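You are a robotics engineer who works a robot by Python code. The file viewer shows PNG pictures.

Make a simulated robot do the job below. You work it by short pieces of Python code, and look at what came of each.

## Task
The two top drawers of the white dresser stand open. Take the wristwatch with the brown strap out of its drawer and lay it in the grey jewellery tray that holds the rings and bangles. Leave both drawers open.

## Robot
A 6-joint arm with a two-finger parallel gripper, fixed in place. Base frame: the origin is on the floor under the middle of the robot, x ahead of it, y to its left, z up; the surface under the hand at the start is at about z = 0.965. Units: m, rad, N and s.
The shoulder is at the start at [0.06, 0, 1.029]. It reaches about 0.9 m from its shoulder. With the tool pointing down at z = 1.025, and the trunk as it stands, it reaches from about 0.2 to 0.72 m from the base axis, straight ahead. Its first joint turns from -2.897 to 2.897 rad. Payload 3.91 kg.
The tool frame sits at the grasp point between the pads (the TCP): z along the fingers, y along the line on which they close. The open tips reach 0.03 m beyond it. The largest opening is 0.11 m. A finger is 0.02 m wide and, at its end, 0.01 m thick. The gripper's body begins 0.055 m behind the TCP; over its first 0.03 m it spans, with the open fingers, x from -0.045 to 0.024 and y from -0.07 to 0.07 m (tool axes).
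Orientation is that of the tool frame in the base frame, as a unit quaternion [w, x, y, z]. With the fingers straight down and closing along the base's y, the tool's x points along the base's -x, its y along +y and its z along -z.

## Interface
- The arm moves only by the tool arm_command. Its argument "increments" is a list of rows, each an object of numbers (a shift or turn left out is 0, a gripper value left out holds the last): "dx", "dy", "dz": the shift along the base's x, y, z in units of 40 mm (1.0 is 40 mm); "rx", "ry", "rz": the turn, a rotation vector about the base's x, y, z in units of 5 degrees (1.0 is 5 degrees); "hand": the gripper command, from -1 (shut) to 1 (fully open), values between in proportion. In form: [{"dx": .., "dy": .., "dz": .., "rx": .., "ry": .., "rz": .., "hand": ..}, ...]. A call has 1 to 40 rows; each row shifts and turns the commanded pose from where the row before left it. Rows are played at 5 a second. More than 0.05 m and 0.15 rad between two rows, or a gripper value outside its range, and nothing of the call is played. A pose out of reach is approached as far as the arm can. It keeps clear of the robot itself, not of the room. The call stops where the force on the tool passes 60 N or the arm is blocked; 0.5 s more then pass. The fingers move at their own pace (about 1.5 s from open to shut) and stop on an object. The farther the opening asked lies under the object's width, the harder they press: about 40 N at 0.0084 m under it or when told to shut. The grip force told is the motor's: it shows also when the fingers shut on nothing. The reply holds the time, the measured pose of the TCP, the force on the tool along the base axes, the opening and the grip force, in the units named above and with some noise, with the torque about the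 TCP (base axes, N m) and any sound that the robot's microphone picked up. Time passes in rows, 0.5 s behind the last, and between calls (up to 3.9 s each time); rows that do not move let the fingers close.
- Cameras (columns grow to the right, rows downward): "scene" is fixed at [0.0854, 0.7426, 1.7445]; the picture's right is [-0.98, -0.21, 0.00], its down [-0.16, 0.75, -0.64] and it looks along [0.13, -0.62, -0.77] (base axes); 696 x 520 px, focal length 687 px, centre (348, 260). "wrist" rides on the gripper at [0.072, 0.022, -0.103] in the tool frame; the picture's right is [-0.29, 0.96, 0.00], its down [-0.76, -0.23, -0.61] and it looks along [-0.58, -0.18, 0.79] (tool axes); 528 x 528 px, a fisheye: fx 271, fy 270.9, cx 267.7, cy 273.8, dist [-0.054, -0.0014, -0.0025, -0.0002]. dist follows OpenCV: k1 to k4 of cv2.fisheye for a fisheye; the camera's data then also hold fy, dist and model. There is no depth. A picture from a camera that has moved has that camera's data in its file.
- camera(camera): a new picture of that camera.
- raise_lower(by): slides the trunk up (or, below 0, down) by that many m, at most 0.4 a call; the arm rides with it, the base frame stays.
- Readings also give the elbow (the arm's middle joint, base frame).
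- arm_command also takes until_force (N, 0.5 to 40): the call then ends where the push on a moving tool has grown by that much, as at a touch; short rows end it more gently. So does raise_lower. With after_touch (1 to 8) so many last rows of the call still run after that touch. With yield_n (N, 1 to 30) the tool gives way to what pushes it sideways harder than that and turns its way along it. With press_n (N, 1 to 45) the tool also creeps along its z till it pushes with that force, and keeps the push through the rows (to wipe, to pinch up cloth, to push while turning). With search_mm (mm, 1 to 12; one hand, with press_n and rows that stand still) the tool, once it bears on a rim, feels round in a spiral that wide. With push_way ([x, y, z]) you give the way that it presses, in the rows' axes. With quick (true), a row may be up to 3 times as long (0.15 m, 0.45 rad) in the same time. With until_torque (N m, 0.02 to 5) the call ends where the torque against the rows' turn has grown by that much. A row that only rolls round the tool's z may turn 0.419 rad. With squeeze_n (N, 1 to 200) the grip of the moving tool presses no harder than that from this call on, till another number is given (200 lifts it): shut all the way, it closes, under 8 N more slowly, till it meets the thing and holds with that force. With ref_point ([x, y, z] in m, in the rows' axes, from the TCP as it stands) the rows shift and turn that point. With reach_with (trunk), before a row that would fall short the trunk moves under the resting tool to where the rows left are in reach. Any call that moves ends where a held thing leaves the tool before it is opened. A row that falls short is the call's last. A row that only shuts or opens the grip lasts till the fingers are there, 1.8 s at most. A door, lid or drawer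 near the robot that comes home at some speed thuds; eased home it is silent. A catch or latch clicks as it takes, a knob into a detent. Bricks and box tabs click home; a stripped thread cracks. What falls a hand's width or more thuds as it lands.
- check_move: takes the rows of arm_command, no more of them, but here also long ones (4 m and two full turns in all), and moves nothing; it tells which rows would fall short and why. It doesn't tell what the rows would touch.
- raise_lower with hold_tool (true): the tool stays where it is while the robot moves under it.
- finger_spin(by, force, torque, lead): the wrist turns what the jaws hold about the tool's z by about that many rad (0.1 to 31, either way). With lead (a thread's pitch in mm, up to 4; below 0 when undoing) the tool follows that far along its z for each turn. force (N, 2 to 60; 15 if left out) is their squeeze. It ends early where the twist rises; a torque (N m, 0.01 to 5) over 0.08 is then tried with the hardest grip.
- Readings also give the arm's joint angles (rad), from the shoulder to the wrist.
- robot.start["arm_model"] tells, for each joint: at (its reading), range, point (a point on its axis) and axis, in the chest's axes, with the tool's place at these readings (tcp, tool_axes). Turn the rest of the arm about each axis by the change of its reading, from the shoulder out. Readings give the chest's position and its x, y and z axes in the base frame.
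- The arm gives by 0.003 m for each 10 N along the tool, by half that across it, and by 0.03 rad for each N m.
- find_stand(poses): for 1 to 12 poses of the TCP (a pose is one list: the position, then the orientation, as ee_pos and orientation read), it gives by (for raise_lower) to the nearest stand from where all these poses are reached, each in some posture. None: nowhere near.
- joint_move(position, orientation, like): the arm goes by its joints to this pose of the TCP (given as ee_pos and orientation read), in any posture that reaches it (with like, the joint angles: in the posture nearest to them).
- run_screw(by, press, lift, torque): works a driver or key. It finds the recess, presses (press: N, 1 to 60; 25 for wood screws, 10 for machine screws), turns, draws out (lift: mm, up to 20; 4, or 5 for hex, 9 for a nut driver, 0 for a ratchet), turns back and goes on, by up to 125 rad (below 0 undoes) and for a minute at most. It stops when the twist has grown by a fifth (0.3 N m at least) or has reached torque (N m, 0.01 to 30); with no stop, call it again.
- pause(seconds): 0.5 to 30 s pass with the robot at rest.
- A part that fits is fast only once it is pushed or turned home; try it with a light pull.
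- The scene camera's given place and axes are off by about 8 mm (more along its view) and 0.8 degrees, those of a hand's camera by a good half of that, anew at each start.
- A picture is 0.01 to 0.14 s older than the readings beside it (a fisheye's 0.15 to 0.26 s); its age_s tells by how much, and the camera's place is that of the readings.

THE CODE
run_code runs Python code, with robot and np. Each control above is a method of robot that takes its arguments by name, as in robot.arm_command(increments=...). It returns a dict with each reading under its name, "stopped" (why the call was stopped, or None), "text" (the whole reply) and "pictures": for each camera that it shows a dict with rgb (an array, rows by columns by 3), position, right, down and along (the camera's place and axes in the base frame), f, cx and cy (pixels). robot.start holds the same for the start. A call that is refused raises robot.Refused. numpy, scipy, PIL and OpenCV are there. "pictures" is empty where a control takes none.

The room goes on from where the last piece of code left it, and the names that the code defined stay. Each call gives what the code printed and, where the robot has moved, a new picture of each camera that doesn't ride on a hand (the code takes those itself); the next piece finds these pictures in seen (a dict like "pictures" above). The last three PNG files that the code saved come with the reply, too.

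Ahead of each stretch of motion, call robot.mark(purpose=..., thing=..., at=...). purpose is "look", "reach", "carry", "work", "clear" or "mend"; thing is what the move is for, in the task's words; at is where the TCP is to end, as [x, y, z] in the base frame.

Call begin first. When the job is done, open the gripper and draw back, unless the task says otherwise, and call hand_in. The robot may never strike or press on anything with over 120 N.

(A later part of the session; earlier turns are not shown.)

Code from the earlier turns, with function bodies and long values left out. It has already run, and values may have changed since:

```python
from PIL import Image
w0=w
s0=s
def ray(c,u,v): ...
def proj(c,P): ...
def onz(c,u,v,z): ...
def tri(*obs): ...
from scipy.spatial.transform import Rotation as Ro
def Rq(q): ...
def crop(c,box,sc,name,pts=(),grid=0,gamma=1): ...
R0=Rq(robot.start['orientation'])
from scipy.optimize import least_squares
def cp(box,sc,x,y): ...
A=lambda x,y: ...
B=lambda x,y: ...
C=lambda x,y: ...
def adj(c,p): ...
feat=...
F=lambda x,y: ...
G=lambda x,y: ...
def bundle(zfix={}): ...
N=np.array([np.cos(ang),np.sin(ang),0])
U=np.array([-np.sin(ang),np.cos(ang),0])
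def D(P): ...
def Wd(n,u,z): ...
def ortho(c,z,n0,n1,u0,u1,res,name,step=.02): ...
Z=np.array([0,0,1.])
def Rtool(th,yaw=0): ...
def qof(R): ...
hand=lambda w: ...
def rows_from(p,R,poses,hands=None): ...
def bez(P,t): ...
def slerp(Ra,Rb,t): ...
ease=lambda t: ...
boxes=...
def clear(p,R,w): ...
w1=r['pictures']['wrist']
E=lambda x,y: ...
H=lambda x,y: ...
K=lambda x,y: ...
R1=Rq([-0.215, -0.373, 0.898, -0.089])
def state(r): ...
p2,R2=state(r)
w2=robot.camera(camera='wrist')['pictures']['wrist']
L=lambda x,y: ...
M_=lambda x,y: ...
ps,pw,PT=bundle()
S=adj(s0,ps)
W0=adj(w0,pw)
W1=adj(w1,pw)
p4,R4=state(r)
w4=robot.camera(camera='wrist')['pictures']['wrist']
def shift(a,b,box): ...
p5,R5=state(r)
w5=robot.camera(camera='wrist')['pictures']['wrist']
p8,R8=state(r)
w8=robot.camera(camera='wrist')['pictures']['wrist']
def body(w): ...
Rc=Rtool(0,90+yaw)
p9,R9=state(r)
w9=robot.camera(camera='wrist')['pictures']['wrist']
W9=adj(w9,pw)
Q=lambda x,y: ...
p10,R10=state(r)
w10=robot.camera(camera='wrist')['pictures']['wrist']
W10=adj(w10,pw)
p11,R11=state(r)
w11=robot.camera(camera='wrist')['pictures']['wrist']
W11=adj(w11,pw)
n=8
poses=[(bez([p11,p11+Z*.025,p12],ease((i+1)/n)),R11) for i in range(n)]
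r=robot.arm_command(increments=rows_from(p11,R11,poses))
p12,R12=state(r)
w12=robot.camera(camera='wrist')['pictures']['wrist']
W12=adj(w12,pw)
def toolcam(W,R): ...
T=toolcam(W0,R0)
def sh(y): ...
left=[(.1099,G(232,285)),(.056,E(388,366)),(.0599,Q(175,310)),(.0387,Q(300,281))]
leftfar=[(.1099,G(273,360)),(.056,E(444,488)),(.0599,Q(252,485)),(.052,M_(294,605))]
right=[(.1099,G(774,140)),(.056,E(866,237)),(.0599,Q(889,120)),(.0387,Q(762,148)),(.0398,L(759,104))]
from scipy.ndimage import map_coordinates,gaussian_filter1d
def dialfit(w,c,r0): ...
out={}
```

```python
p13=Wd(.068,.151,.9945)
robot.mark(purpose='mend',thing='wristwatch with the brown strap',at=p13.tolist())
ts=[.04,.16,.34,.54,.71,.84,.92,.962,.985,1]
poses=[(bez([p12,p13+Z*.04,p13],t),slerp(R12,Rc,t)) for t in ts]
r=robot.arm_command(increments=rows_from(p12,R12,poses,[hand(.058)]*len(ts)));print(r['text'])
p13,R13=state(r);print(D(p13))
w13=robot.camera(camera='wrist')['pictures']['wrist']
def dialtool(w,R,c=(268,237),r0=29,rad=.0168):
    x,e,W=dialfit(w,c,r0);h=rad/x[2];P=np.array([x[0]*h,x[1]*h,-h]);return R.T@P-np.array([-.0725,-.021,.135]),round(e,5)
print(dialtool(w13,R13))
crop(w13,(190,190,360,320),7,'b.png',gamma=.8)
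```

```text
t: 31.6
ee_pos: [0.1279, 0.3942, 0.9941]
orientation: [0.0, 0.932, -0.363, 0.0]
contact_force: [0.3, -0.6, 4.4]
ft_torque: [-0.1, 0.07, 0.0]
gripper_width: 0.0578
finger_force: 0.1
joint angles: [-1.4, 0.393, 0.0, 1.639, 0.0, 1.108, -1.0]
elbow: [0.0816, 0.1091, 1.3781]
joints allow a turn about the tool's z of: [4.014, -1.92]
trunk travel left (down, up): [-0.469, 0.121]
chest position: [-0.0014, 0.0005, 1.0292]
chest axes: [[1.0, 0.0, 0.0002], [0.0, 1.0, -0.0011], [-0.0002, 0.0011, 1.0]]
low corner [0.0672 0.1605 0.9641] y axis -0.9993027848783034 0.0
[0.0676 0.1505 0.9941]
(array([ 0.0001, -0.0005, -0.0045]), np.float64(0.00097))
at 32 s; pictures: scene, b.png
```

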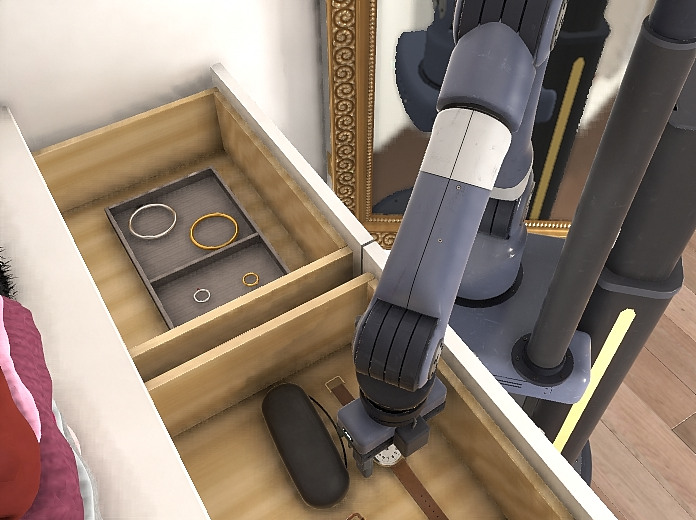

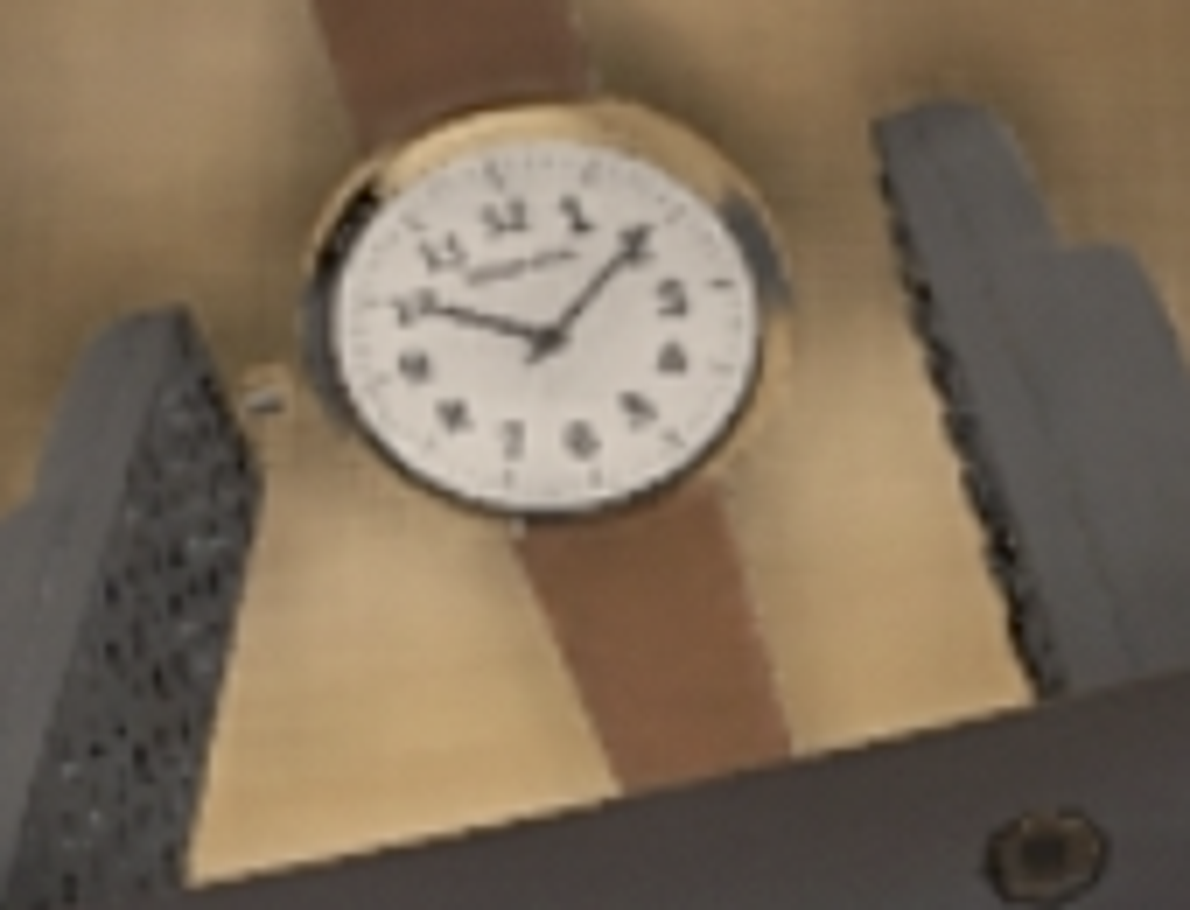

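```python
r=robot.arm_command(increments=[{'hand':-1},{},{}],squeeze_n=30);print(r['text'])
p14,R14=state(r)
w14=robot.camera(camera='wrist')['pictures']['wrist'];print(dialtool(w14,R14))
robot.mark(purpose='carry',thing='wristwatch with the brown strap',at=Wd(.14,-.27,1.01).tolist())
r=robot.arm_command(increments=[{'dz':.04},{'dz':.09},{'dz':.12},{'dz':.1},{'dz':.05}]);print(r['text'])
p15,R15=state(r)
w15=robot.camera(camera='wrist')['pictures']['wrist'];print(dialtool(w15,R15))
r=robot.pause(seconds=1.0);print(r['text'])
w16=robot.camera(camera='wrist')['pictures']['wrist'];print(dialtool(w16,R15))
for k,b in dict(dial=(245,218,292,258),buckle=(175,30,240,80)).items(): print(k,shift(w14,w15,b),shift(w15,w16,b))
im=Image.new('RGB',(1440,900))
for i,w in enumerate((w14,w15,w16)): im.paste(Image.fromarray(w['rgb']).crop((170,20,330,320)).resize((480,900),Image.BICUBIC),(480*i,0))
im.save('a.png')
```

```text
t: 33.2
ee_pos: [0.1278, 0.3946, 0.9941]
orientation: [0.0, 0.932, -0.363, 0.0]
contact_force: [-0.3, -0.4, 4.3]
mean force: [0.37, -0.7, 4.87]
ft_torque: [0.04, 0.01, -0.02]
gripper_width: 0.0383
finger_force: 27.4
joint angles: [-1.4, 0.394, 0.0, 1.637, 0.0, 1.11, -0.998]
elbow: [0.0809, 0.1093, 1.3766]
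joints allow a turn about the tool's z of: [4.014, -1.92]
trunk travel left (down, up): [-0.469, 0.121]
chest position: [-0.0014, 0.0004, 1.0291]
chest axes: [[1.0, 0.0, 0.0002], [0.0, 1.0, -0.001], [-0.0002, 0.001, 1.0]]
low corner [0.0674 0.1608 0.9641] y axis -0.9993027848783034 0.0
(array([ 0.0005, -0.0005, -0.0047]), np.float64(0.00082))
t: 34.5
ee_pos: [0.1283, 0.3934, 1.0098]
orientation: [0.0, 0.932, -0.363, 0.001]
contact_force: [-0.6, 0.2, -0.6]
ft_torque: [0.03, -0.03, -0.02]
gripper_width: 0.0383
finger_force: 27.2
joint angles: [-1.398, 0.37, 0.0, 1.62, 0.0, 1.152, -1.0]
elbow: [0.0812, 0.1015, 1.3781]
joints allow a turn about the tool's z of: [4.014, -1.92]
trunk travel left (down, up): [-0.469, 0.121]
chest position: [-0.0013, 0.0006, 1.0291]
chest axes: [[1.0, 0.0, 0.0001], [0.0, 1.0, -0.0012], [-0.0001, 0.0012, 1.0]]
low corner [0.0669 0.1596 0.9798] y axis -0.999302496488618 -0.0007257140686569491
(array([ 0.0004, -0.0005, -0.0047]), np.float64(0.0008))
t: 35.5
ee_pos: [0.1283, 0.3935, 1.0096]
orientation: [0.0, 0.932, -0.363, 0.001]
contact_force: [-0.1, 0.3, -0.3]
mean force: [-0.07, -0.22, -0.52]
ft_torque: [-0.04, 0.01, 0.01]
gripper_width: 0.0383
finger_force: 27.7
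joint angles: [-1.398, 0.37, 0.0, 1.62, 0.0, 1.152, -1.0]
elbow: [0.0812, 0.1015, 1.3781]
trunk travel left (down, up): [-0.469, 0.121]
chest position: [-0.0013, 0.0006, 1.0291]
chest axes: [[1.0, 0.0, 0.0001], [0.0, 1.0, -0.0013], [-0.0001, 0.0013, 1.0]]
(array([ 0.0004, -0.0005, -0.0046]), np.float64(0.00086))
dial (array([ 0.02, -0.02], dtype=float32), 0.997) (array([0.03, 0.02], dtype=float32), 0.998)
buckle (array([0.14, 0.13], dtype=float32), 0.909) (array([-0.02,  0.02], dtype=float32), 0.996)
at 35 s; pictures: scene, a.png
```

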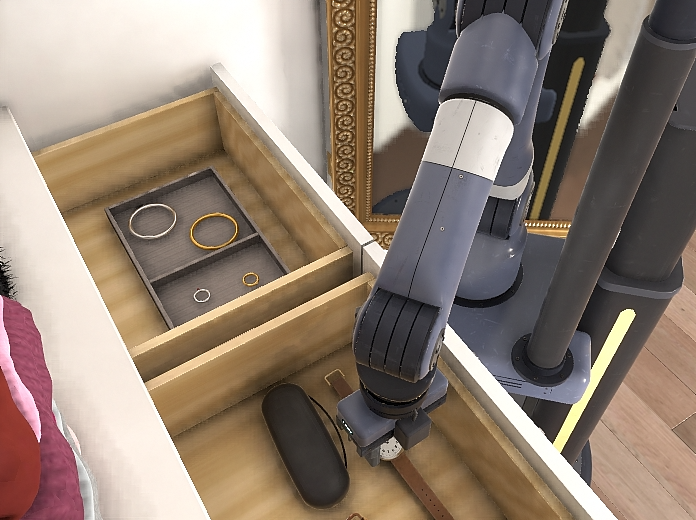

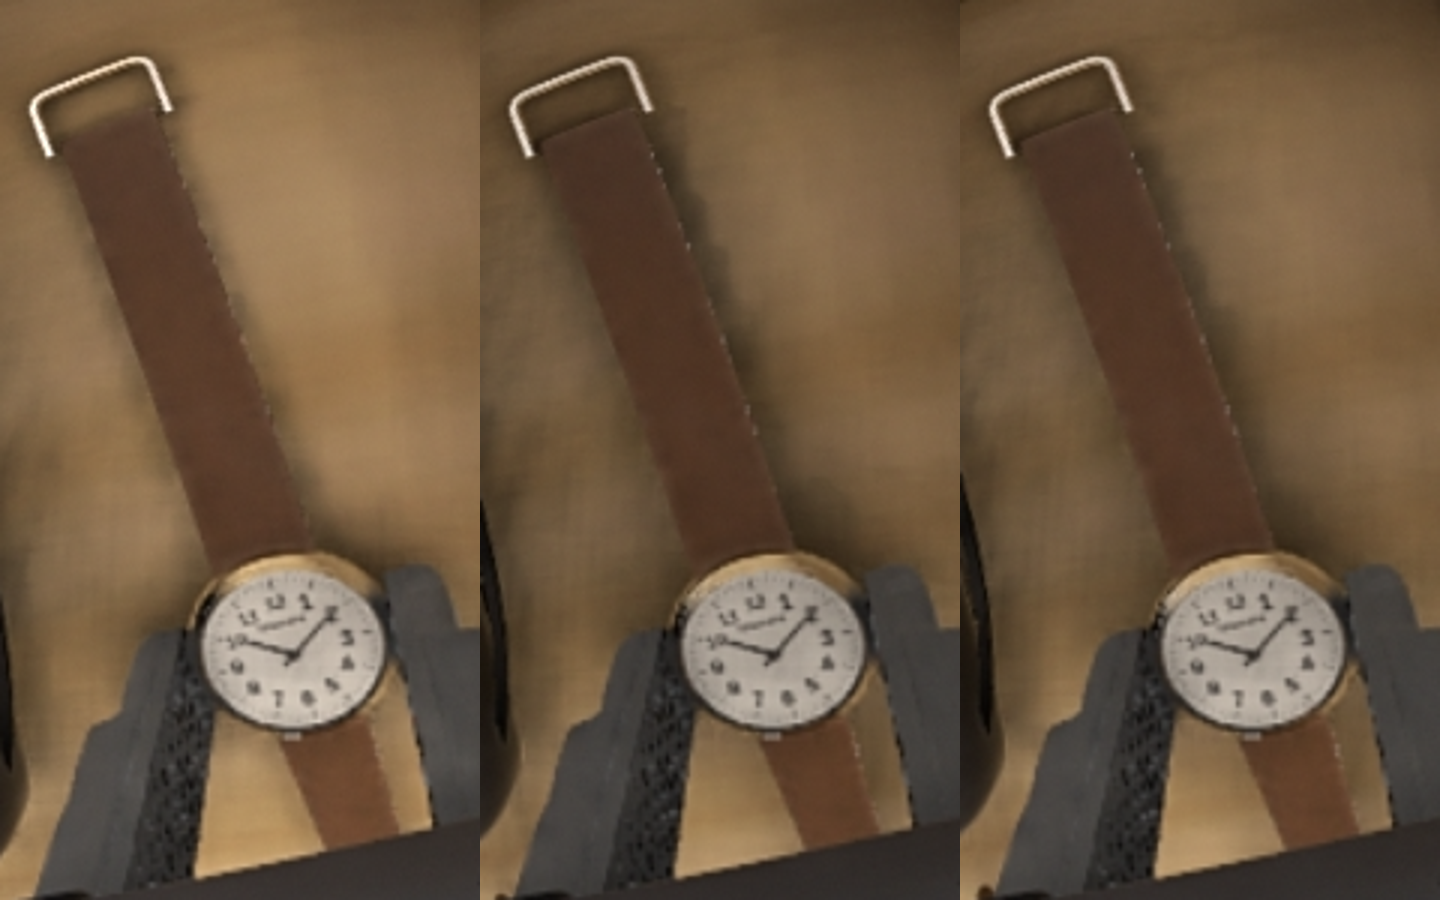

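```python
T=toolcam(adj(w16,pw),R15)
o,d=ray(T,170+(1047-960)/3-.5,20+78/3-.5);bt=d*(.135-.0005)/d[2]-np.array([-.0725,-.021,.135]);print('buckle in tool',bt,np.degrees(np.arctan2(bt[1]+.0005,bt[0])))
Rp=Ro.from_rotvec(N*np.radians(5.3)).as_matrix()@Rtool(0,60)
tipP=Wd(.134,-.275,.982)
TZ=np.array([0,0,.03])
tipA=p15+R15@TZ;tipB=tipP+Z*.035
from scipy.interpolate import BSpline
ctrl=np.array([tipA,tipA+Z*.06+N*.005,Wd(.085,.152,1.125),Wd(.10,.08,1.128),Wd(.12,-.12,1.128),Wd(.132,-.25,1.125),Wd(.134,-.275,1.07),tipB])
k=3;kn=np.r_[[0]*k,np.linspace(0,1,len(ctrl)-k+1),[1]*k]
sp=BSpline(kn,ctrl,k)(np.linspace(0,1,600));sl=np.r_[0,np.cumsum(np.linalg.norm(np.diff(sp,axis=0),axis=1))]
n=30
v=np.minimum(1,np.minimum((np.arange(n)+.6)/7,(n-np.arange(n)-.4)/8));ss=np.cumsum(v)/v.sum()
poses=[]
for s in ss:
    tip=np.array([np.interp(s*sl[-1],sl,sp[:,j]) for j in range(3)]);R=slerp(R15,Rp,ease(np.clip((s-.2)/.7,0,1)))
    poses.append((tip-R@TZ,R))
body0=body
def body(w): return np.vstack([body0(w),[[x,y,.03] for x in np.linspace(-.12,.12,25) for y in(-.012,.012)]])
boxes['sides']=((0,.4),(-.078,-.002),(.9,1.08));boxes['farside']=((0,.4),(-.47,-.445),(.9,1.08))
for p,R in poses[1::2]: print(D(p+R@TZ),clear(p,R,.04))
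rows=rows_from(p15,R15,poses);print(sl[-1],max(np.linalg.norm([q['dx'],q['dy'],q['dz']])*.04 for q in rows))
print(robot.check_move(increments=rows+[{'dz':-1}])['text'])
print('buckle',D(tipP+Rp@bt),'tip',D(tipP-Rp@bt))
```

```text
buckle in tool [ 0.1142 -0.0011 -0.0005] -0.32464455053299385
[0.0681 0.1496 0.9884] {'white': 0.023, 'wood': 0.011, 'sides': 0.031, 'top': 0.148, 'case': 0.016, 'farside': 0.474}
[0.0703 0.1496 1.0126] {'white': 0.025, 'wood': 0.023, 'sides': 0.031, 'top': 0.146, 'case': 0.021, 'farside': 0.474}
[0.075  0.149  1.0523] {'white': 0.042, 'wood': 0.041, 'sides': 0.031, 'top': 0.141, 'case': 0.05, 'farside': 0.474}
[0.0842 0.1397 1.1036] {'white': 0.065, 'wood': 0.063, 'sides': 0.032, 'top': 0.134, 'case': 0.099, 'farside': 0.465}
[0.0957 0.0941 1.1264] {'white': 0.083, 'wood': 0.086, 'sides': 0.046, 'top': 0.13, 'case': 0.121, 'farside': 0.422}
[0.1032 0.0398 1.1277] {'white': 0.09, 'wood': 0.092, 'sides': 0.046, 'top': 0.122, 'case': 0.122, 'farside': 0.367}
[ 0.1093 -0.0147  1.1279] {'white': 0.095, 'wood': 0.096, 'sides': 0.046, 'top': 0.115, 'case': 0.123, 'farside': 0.313}
[ 0.1148 -0.0693  1.1278] {'white': 0.09, 'wood': 0.09, 'sides': 0.047, 'top': 0.109, 'case': 0.126, 'farside': 0.26}
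[ 0.1202 -0.1239  1.1273] {'white': 0.083, 'wood': 0.084, 'sides': 0.05, 'top': 0.102, 'case': 0.13, 'farside': 0.208}
[ 0.1254 -0.1785  1.1251] {'white': 0.079, 'wood': 0.078, 'sides': 0.053, 'top': 0.088, 'case': 0.144, 'farside': 0.157}
[ 0.1302 -0.2315  1.1132] {'white': 0.076, 'wood': 0.071, 'sides': 0.061, 'top': 0.076, 'case': 0.169, 'farside': 0.106}
[ 0.1332 -0.265   1.0795] {'white': 0.077, 'wood': 0.065, 'sides': 0.078, 'top': 0.071, 'case': 0.177, 'farside': 0.071}
[ 0.1339 -0.2735  1.0457] {'white': 0.077, 'wood': 0.065, 'sides': 0.086, 'top': 0.071, 'case': 0.172, 'farside': 0.062}
[ 0.134  -0.2749  1.0245] {'white': 0.078, 'wood': 0.066, 'sides': 0.087, 'top': 0.071, 'case': 0.168, 'farside': 0.061}
[ 0.134 -0.275  1.017] {'white': 0.078, 'wood': 0.066, 'sides': 0.088, 'top': 0.071, 'case': 0.167, 'farside': 0.061}
0.6227468124836365 0.02770255829825761
every row is in reach
buckle [ 0.0779 -0.3741  0.9733] tip [ 0.1901 -0.1759  0.9907]
at 35 s; pictures: scene
```

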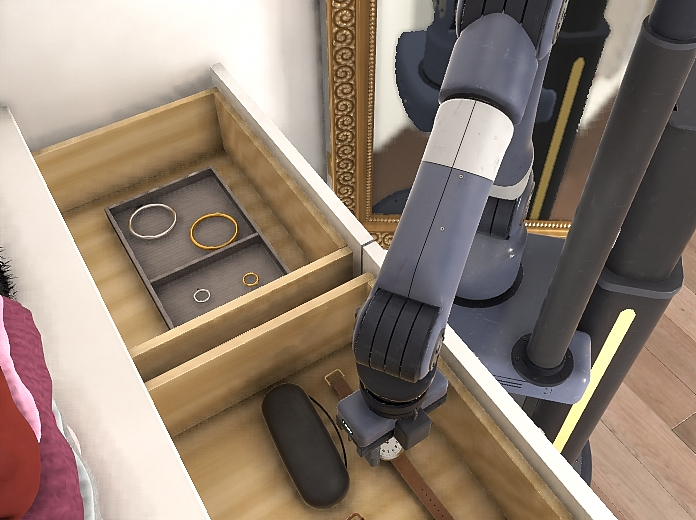

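```python
robot.mark(purpose='carry',thing='wristwatch with the brown strap',at=(tipP-Rp@TZ).tolist())
r=robot.arm_command(increments=rows);print(r['text'])
p17,R17=state(r);print(D(p17+R17@TZ))
w17=robot.camera(camera='wrist')['pictures']['wrist'];W17=adj(w17,pw)
for k,b in dict(dial=(245,218,292,258),buckle=(175,30,240,80)).items(): print(k,shift(w16,w17,b))
crop(w17,(0,0,528,528),2,'a.png')
crop(seen['scene'],(90,150,310,340),6,'b.png')
```

```text
t: 42.0
ee_pos: [0.4795, 0.141, 1.0447]
orientation: [-0.005, 0.797, -0.603, -0.044]
contact_force: [-0.2, 0.2, -0.7]
ft_torque: [0.0, 0.0, 0.0]
gripper_width: 0.0383
finger_force: 27.1
joint angles: [-0.286, 0.459, 0.0, 1.381, 0.082, 1.346, -1.58]
elbow: [0.1907, 0.0395, 1.3692]
joints allow a turn about the tool's z of: [4.538, -1.396]
trunk travel left (down, up): [-0.469, 0.121]
chest position: [0.0003, 0.0014, 1.0291]
chest axes: [[1.0, 0.0, -0.0007], [0.0, 1.0, -0.0007], [0.0007, 0.0007, 1.0]]
low corner [ 0.1398 -0.2662  1.0156] y axis -0.8701334618377472 0.04505889911758741
[ 0.1349 -0.2749  1.0148]
dial (array([ 0.03, -0.02], dtype=float32), 0.949)
buckle (array([-0.05, -0.06], dtype=float32), 0.785)
at 42 s; pictures: scene, a.png, b.png
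```

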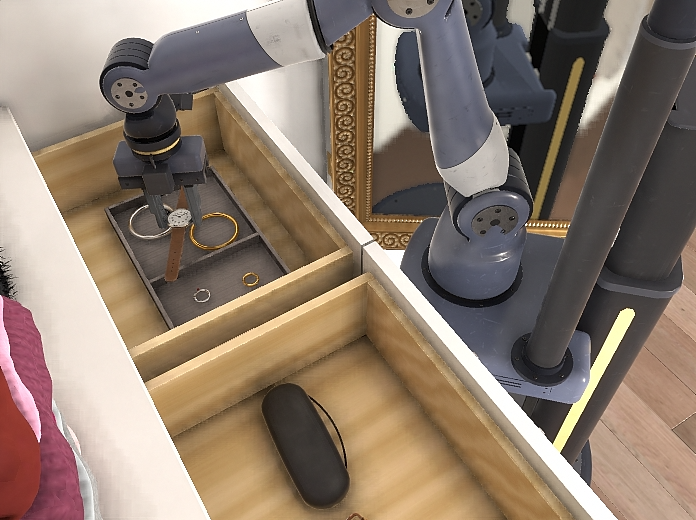

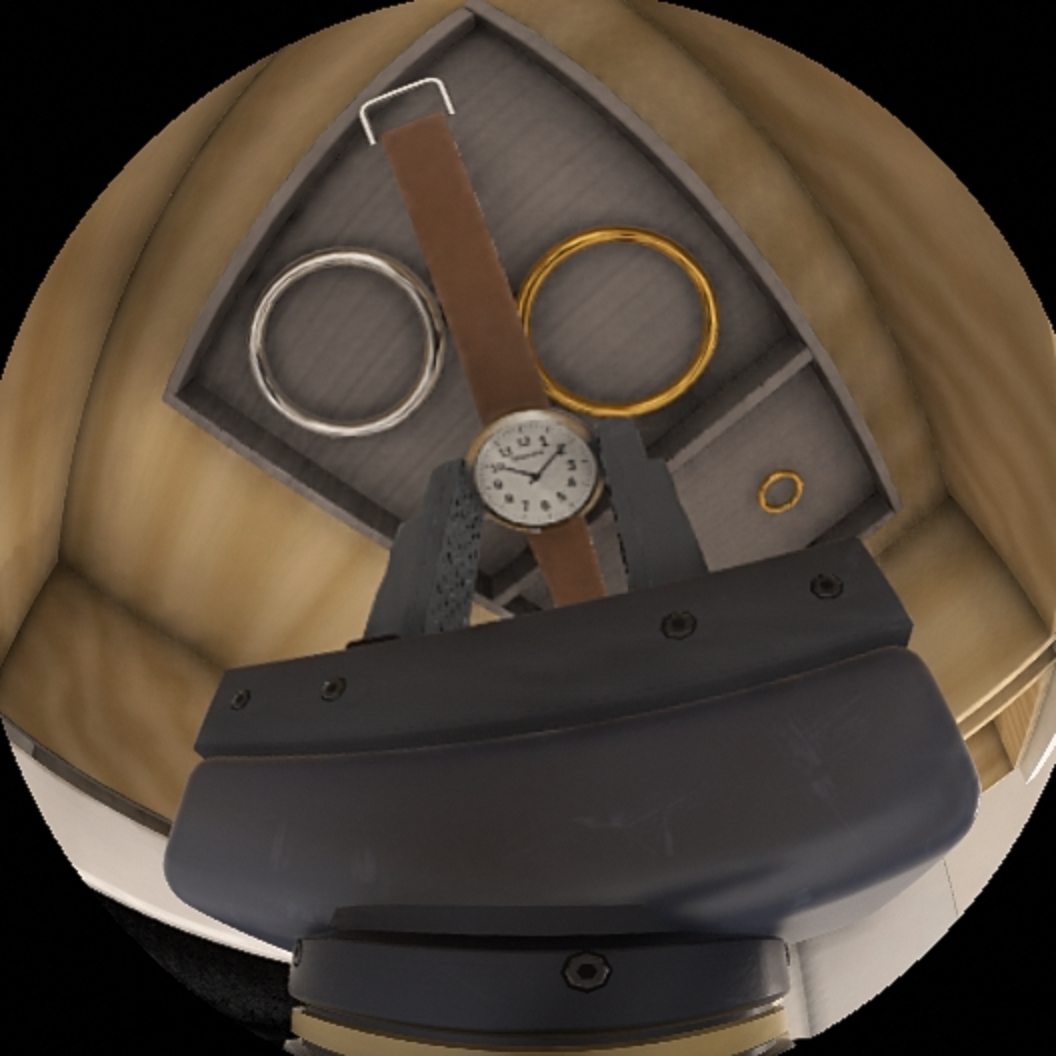

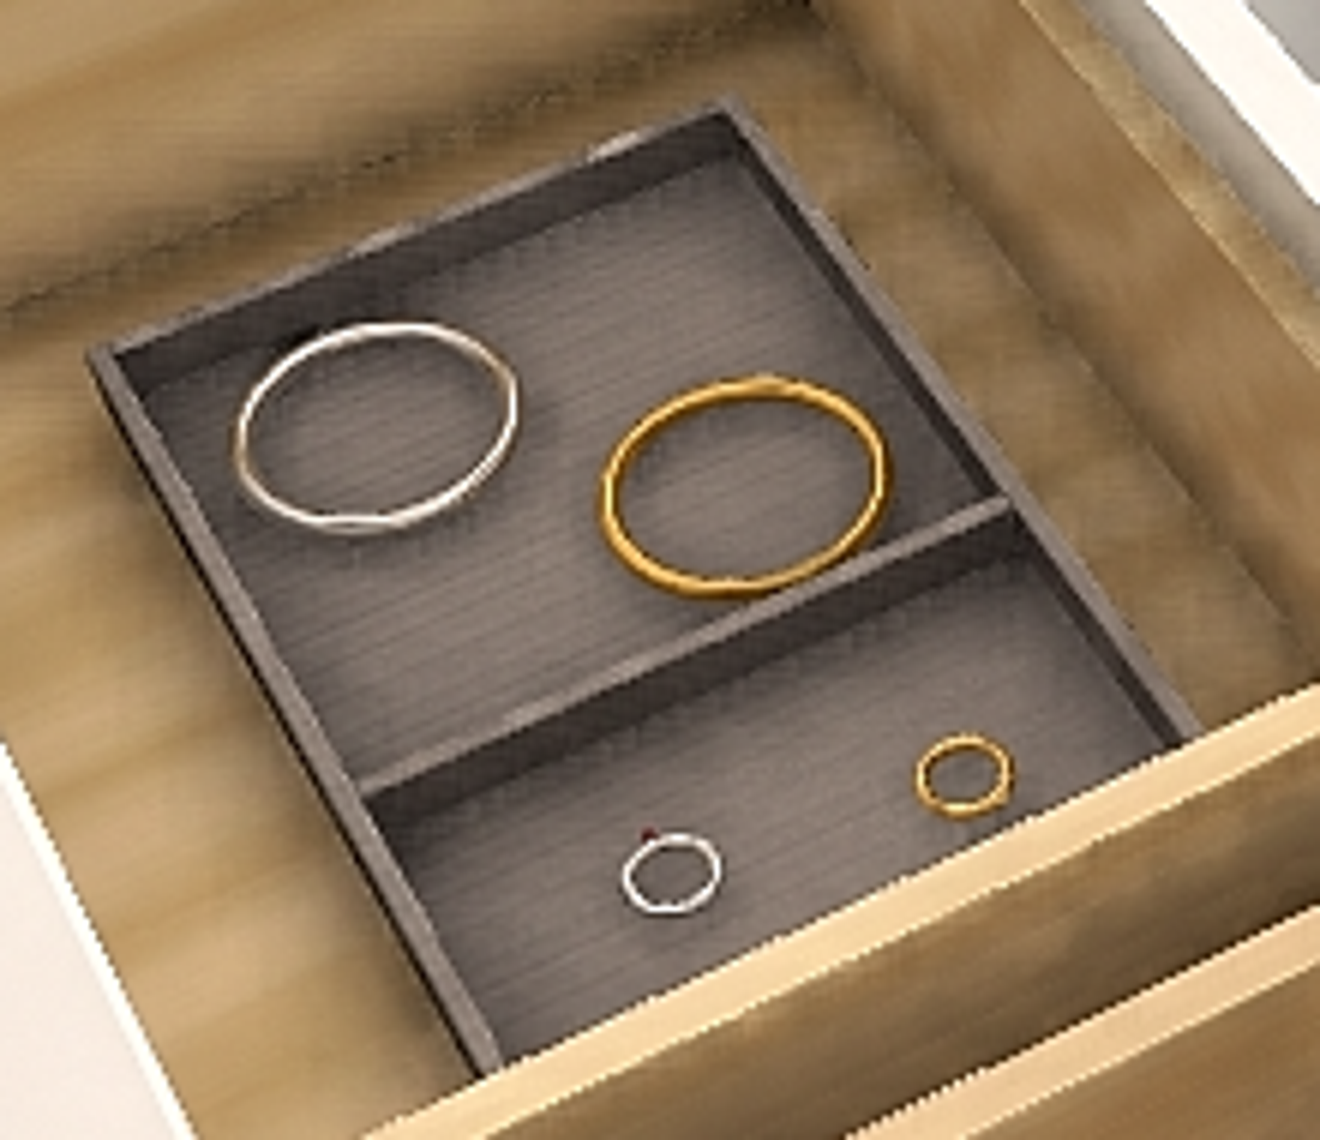

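```python
h=lambda x,y:(x/2-.25,y/2-.25)
for k,uv in dict(tc=h(475,0),tc2=h(163,400),td=h(806,352),gr=h(781,492),gb=h(618,321),sb=h(347,343)).items():
    obs=[(W17,*uv)]+[({'s':S,'w0':W0,'w1':W1}[c],*x) for c,x in feat[k].items()]
    P,e=tri(*obs);print(k,D(P),e,D(onz(W17,*uv,PT[k][2])))
S17=adj(seen['scene'],ps)
for nm,uv in dict(b1=h(361,108),b2=h(440,77)).items():
    o,d=ray(W17,*uv);dt=R17.T@d
    print(nm,[D(o+d*zz/dt[2]) for zz in(.134,.139)])
ortho(W17,.981,0,.26,-.43,-.1,.0003,'a.png')
crop(seen['scene'],(90,150,310,340),6,'b.png',[proj(S17,p17+R17@(TZ-bt)),proj(S17,p17+R17@(TZ-[0,0,.005]))])
```

```text
tc [ 0.0395 -0.3912  0.9824] [0.0018, 0.0022, 0.0012, 0.0013] [ 0.039  -0.3903  0.9794]
tc2 [ 0.2148 -0.3913  0.9848] [0.0019, 0.0017, 0.0009] [ 0.2139 -0.3903  0.9834]
td [ 0.0447 -0.2244  0.9818] [0.0012, 0.0013, 0.0008] [ 0.0458 -0.2241  0.9816]
gr [ 0.0879 -0.1647  0.9691] [0.0005, 0.0005, 0.0008] [ 0.0881 -0.1628  0.9678]
gb [ 0.0924 -0.2746  0.9694] [0.0002, 0.0001, 0.0003] [ 0.0921 -0.275   0.9699]
sb [ 0.1612 -0.3409  0.9709] [0.0029, 0.0011, 0.0018, 0.0011] [ 0.1589 -0.3395  0.97  ]
b1 [array([ 0.0881, -0.3798,  1.0072]), array([ 0.0883, -0.3813,  1.0021])]
b2 [array([ 0.0702, -0.3698,  1.0081]), array([ 0.0698, -0.3709,  1.003 ])]
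at 42 s; pictures: a.png, b.png
```

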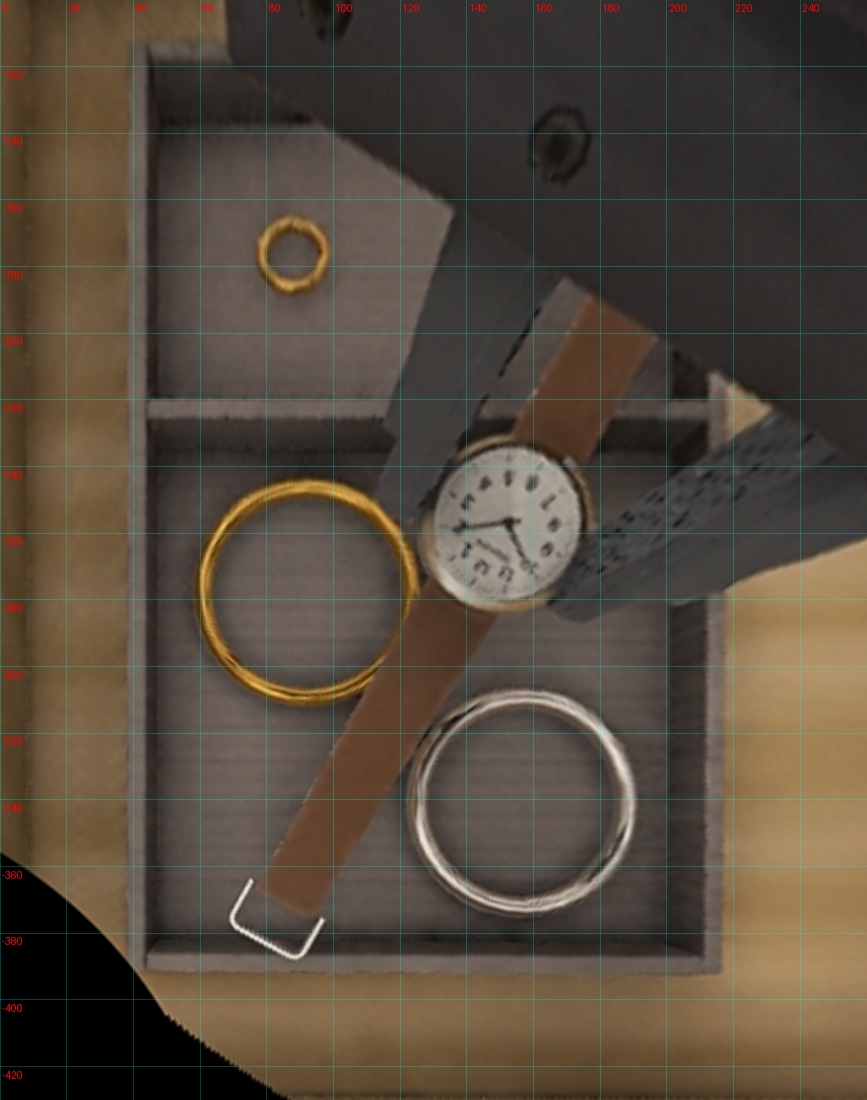

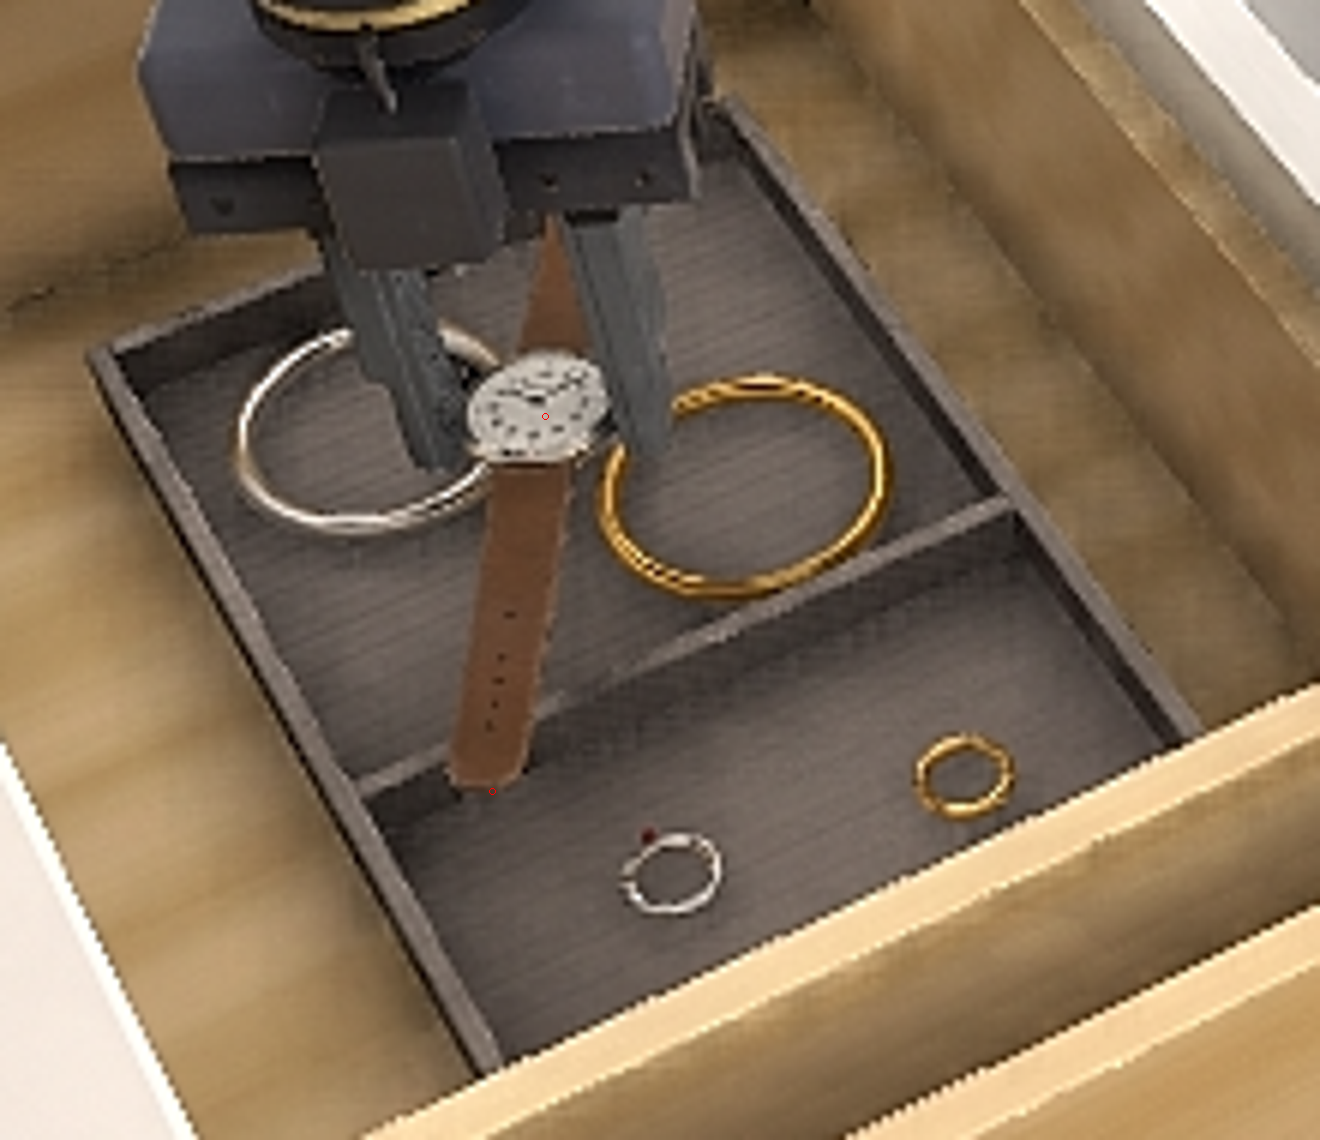

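```python
dzs=[.003,.005,.005,.005,.004,.003,.002]+[.001]*15
poses=[];z=0
for i,dz in enumerate(dzs):
    z+=dz;t=min(1,(i+1)/4)
    R=Ro.from_rotvec(N*np.radians(.6*t)).as_matrix()@R17
    poses.append((p17+R17@TZ+(U*.003-N*.001)*t-Z*z-R@TZ,R))
r=robot.arm_command(increments=rows_from(p17,R17,poses),until_force=1.5);print(r['text'])
p18,R18=state(r);print(D(p18+R18@TZ))
w18=robot.camera(camera='wrist')['pictures']['wrist'];W18=adj(w18,pw)
s18=robot.camera(camera='scene')['pictures']['scene']
for k,b in dict(dial=(245,218,292,258),buckle=(175,30,240,80)).items(): print(k,shift(w17,w18,b))
crop(w18,(0,0,528,528),2,'a.png')
crop(s18,(90,150,310,340),6,'b.png')
```

```text
t: 46.0
ee_pos: [0.4757, 0.1411, 1.0117]
orientation: [-0.007, 0.793, -0.607, -0.049]
contact_force: [-0.6, -0.4, -0.1]
ft_torque: [0.01, -0.01, 0.01]
gripper_width: 0.0383
finger_force: 27.2
joint angles: [-0.284, 0.489, 0.0, 1.449, 0.093, 1.248, -1.583]
elbow: [0.1979, 0.0437, 1.3645]
joints allow a turn about the tool's z of: [4.538, -1.396]
trunk travel left (down, up): [-0.469, 0.121]
chest position: [0.0003, 0.0014, 1.0291]
chest axes: [[1.0, 0.0, -0.0007], [0.0, 1.0, -0.0007], [0.0007, 0.0007, 1.0]]
stopped in row 18: the force on the tool changed by as much as was asked; the commanded pose now lies on the row's line, as far along as the tool got
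low corner [ 0.1374 -0.2632  0.9827] y axis -0.8646238845291835 0.04839619584135202
[ 0.1324 -0.2718  0.9818]
dial (array([-0.12, -0.  ], dtype=float32), 0.976)
buckle (array([0.71, 0.58], dtype=float32), 0.636)
at 46 s; pictures: scene, a.png, b.png
```

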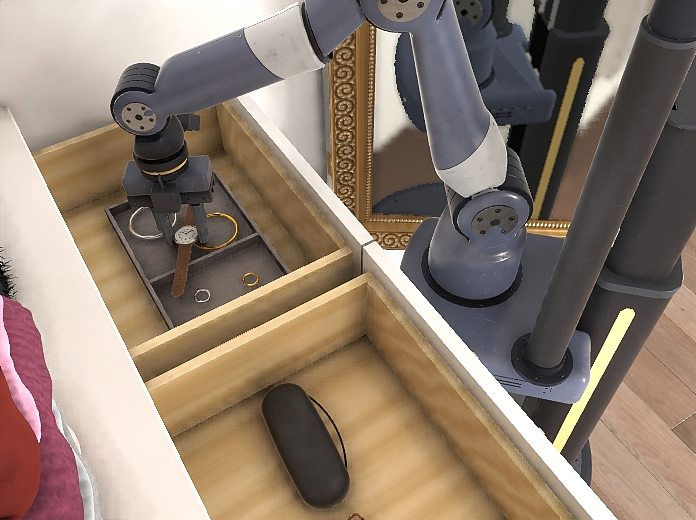

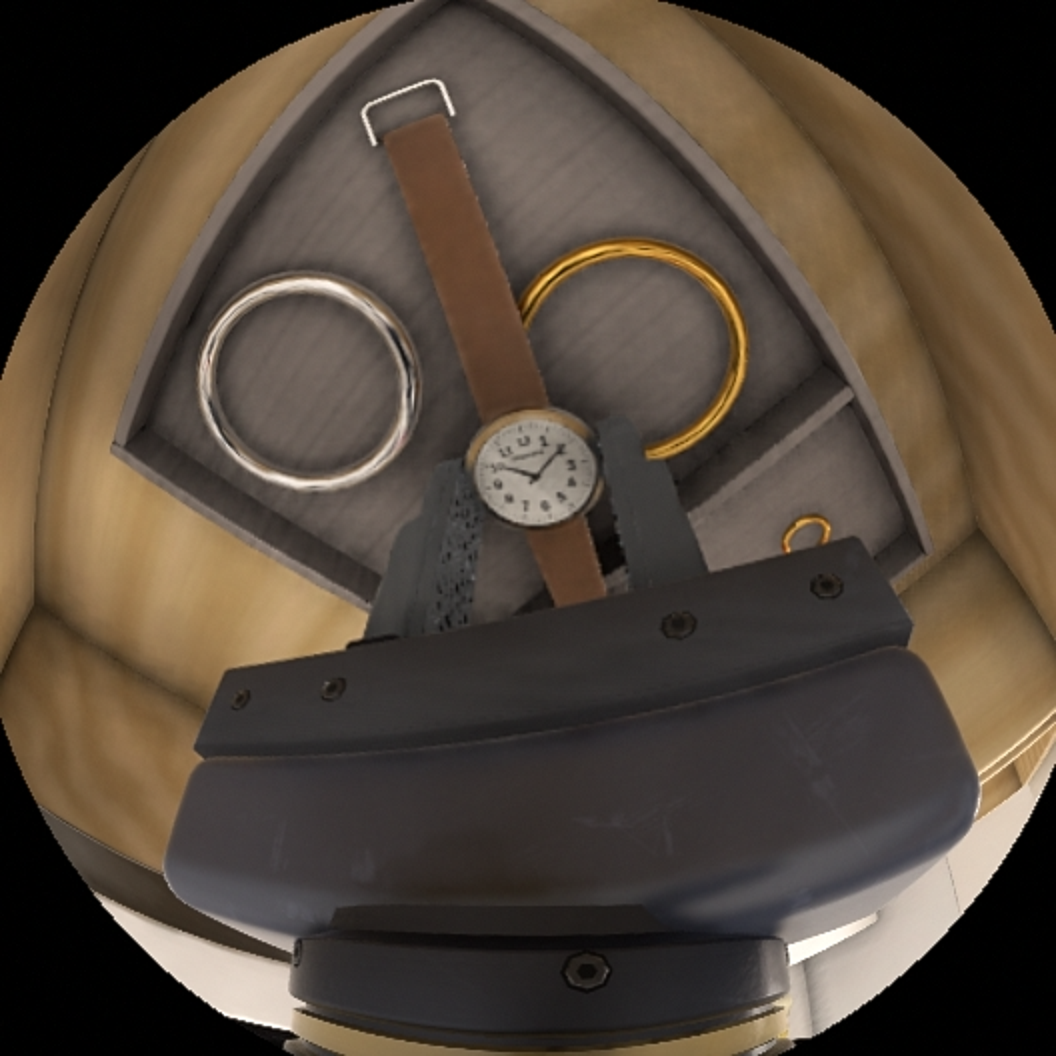

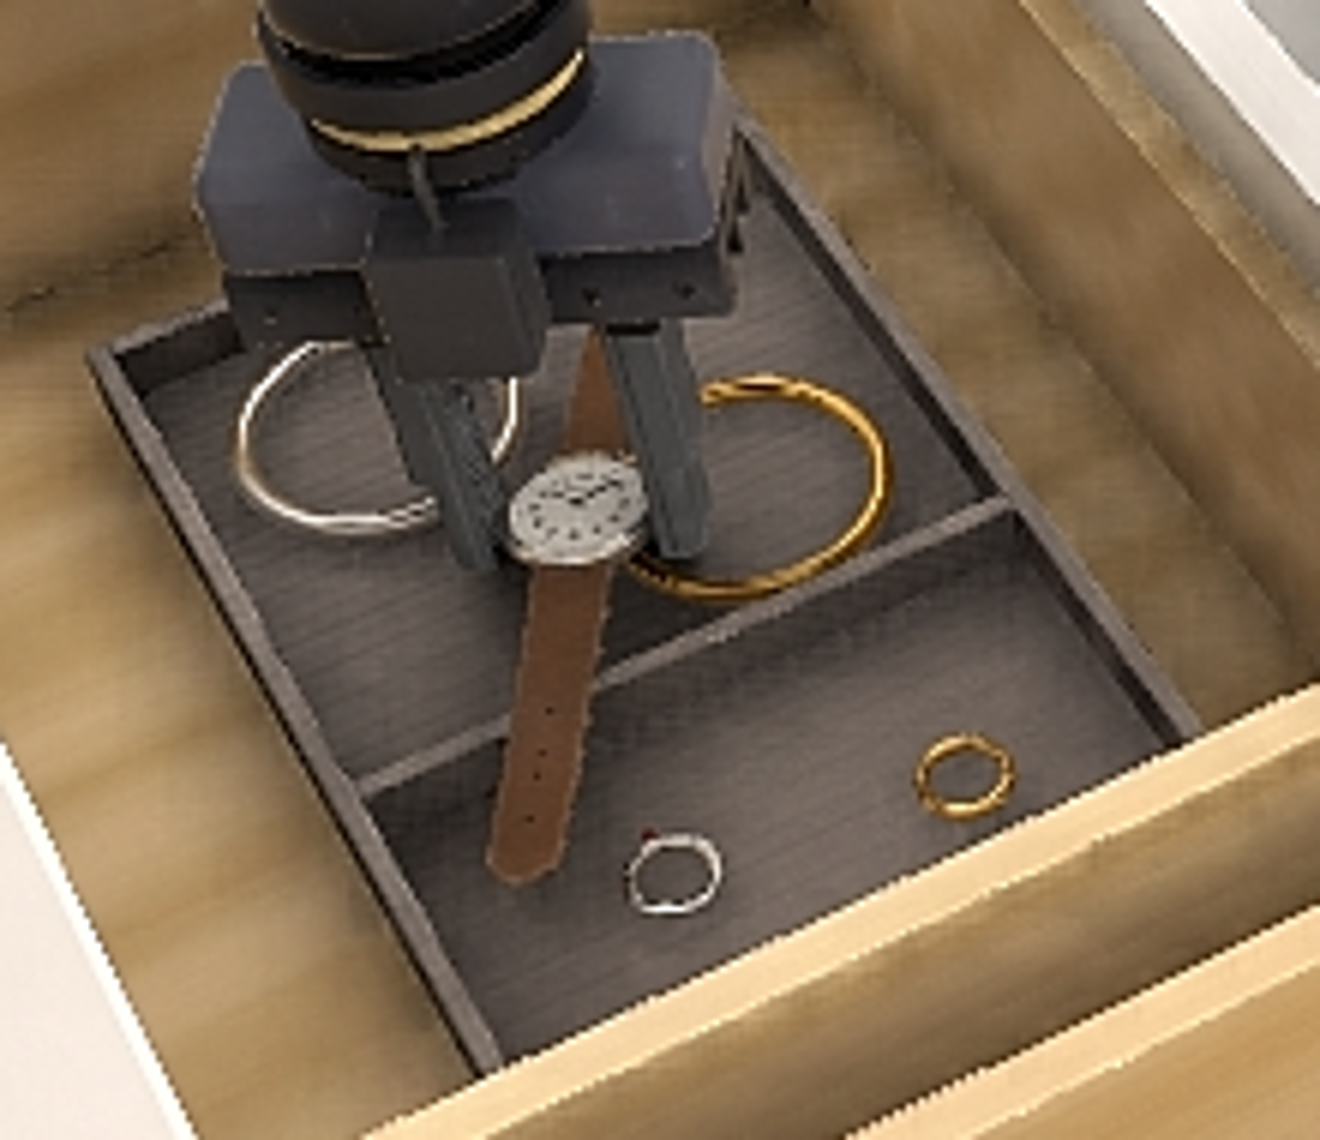

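```python
pe=Wd(.10,-.265,1.19)
robot.mark(purpose='clear',thing='wristwatch with the brown strap',at=pe.tolist())
n=11
poses=[(bez([p18,p18+Z*.09,pe],ease((i+1)/n)),slerp(R18,Rtool(0,60),ease(max(0,(i-1)/(n-2))))) for i in range(n)]
hs=[hand(.056)]*3+[hand(.056+(.11-.056)*min(1,(i+1)/5)) for i in range(n-3)]
r=robot.arm_command(increments=[{'hand':hand(.056)},{}]+rows_from(p18,R18,poses,hs));print(r['text'])
p19,R19=state(r)
w19=robot.camera(camera='wrist')['pictures']['wrist'];W19=adj(w19,pw)
s19=robot.camera(camera='scene')['pictures']['scene']
crop(w19,(0,0,528,528),2,'a.png')
crop(s19,(90,150,310,340),6,'b.png')
for k,b in dict(corner=(335,232,385,300),case=(255,378,352,510),rings=(185,265,265,310),sb=(122,198,165,245),gb=(205,208,245,252)).items(): print(k,shift(s0,s19,b))
```

```text
t: 49.8
ee_pos: [0.4454, 0.1273, 1.1897]
orientation: [0.0, 0.797, -0.604, -0.005]
contact_force: [-0.3, 0.4, -0.5]
ft_torque: [-0.02, 0.02, 0.04]
gripper_width: 0.1103
finger_force: 0.1
joint angles: [-0.311, 0.272, 0.0, 1.189, 0.01, 1.686, -1.531]
elbow: [0.1262, 0.0183, 1.3904]
joints allow a turn about the tool's z of: [4.538, -1.396]
trunk travel left (down, up): [-0.469, 0.121]
chest position: [0.0001, 0.0013, 1.0291]
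chest axes: [[1.0, 0.0, -0.0004], [0.0, 1.0, -0.0007], [0.0004, 0.0007, 1.0]]
low corner [ 0.1061 -0.2539  1.1598] y axis -0.8693810414667994 0.006039698015099246
corner (array([-0.01,  0.02], dtype=float32), 0.999)
case (array([-0.03,  0.04], dtype=float32), 1.0)
rings (array([ 0.25, -0.03], dtype=float32), 0.96)
sb (array([0.02, 0.01], dtype=float32), 0.993)
gb (array([ 0.09, -0.02], dtype=float32), 0.965)
at 50 s; pictures: scene, a.png, b.png
```

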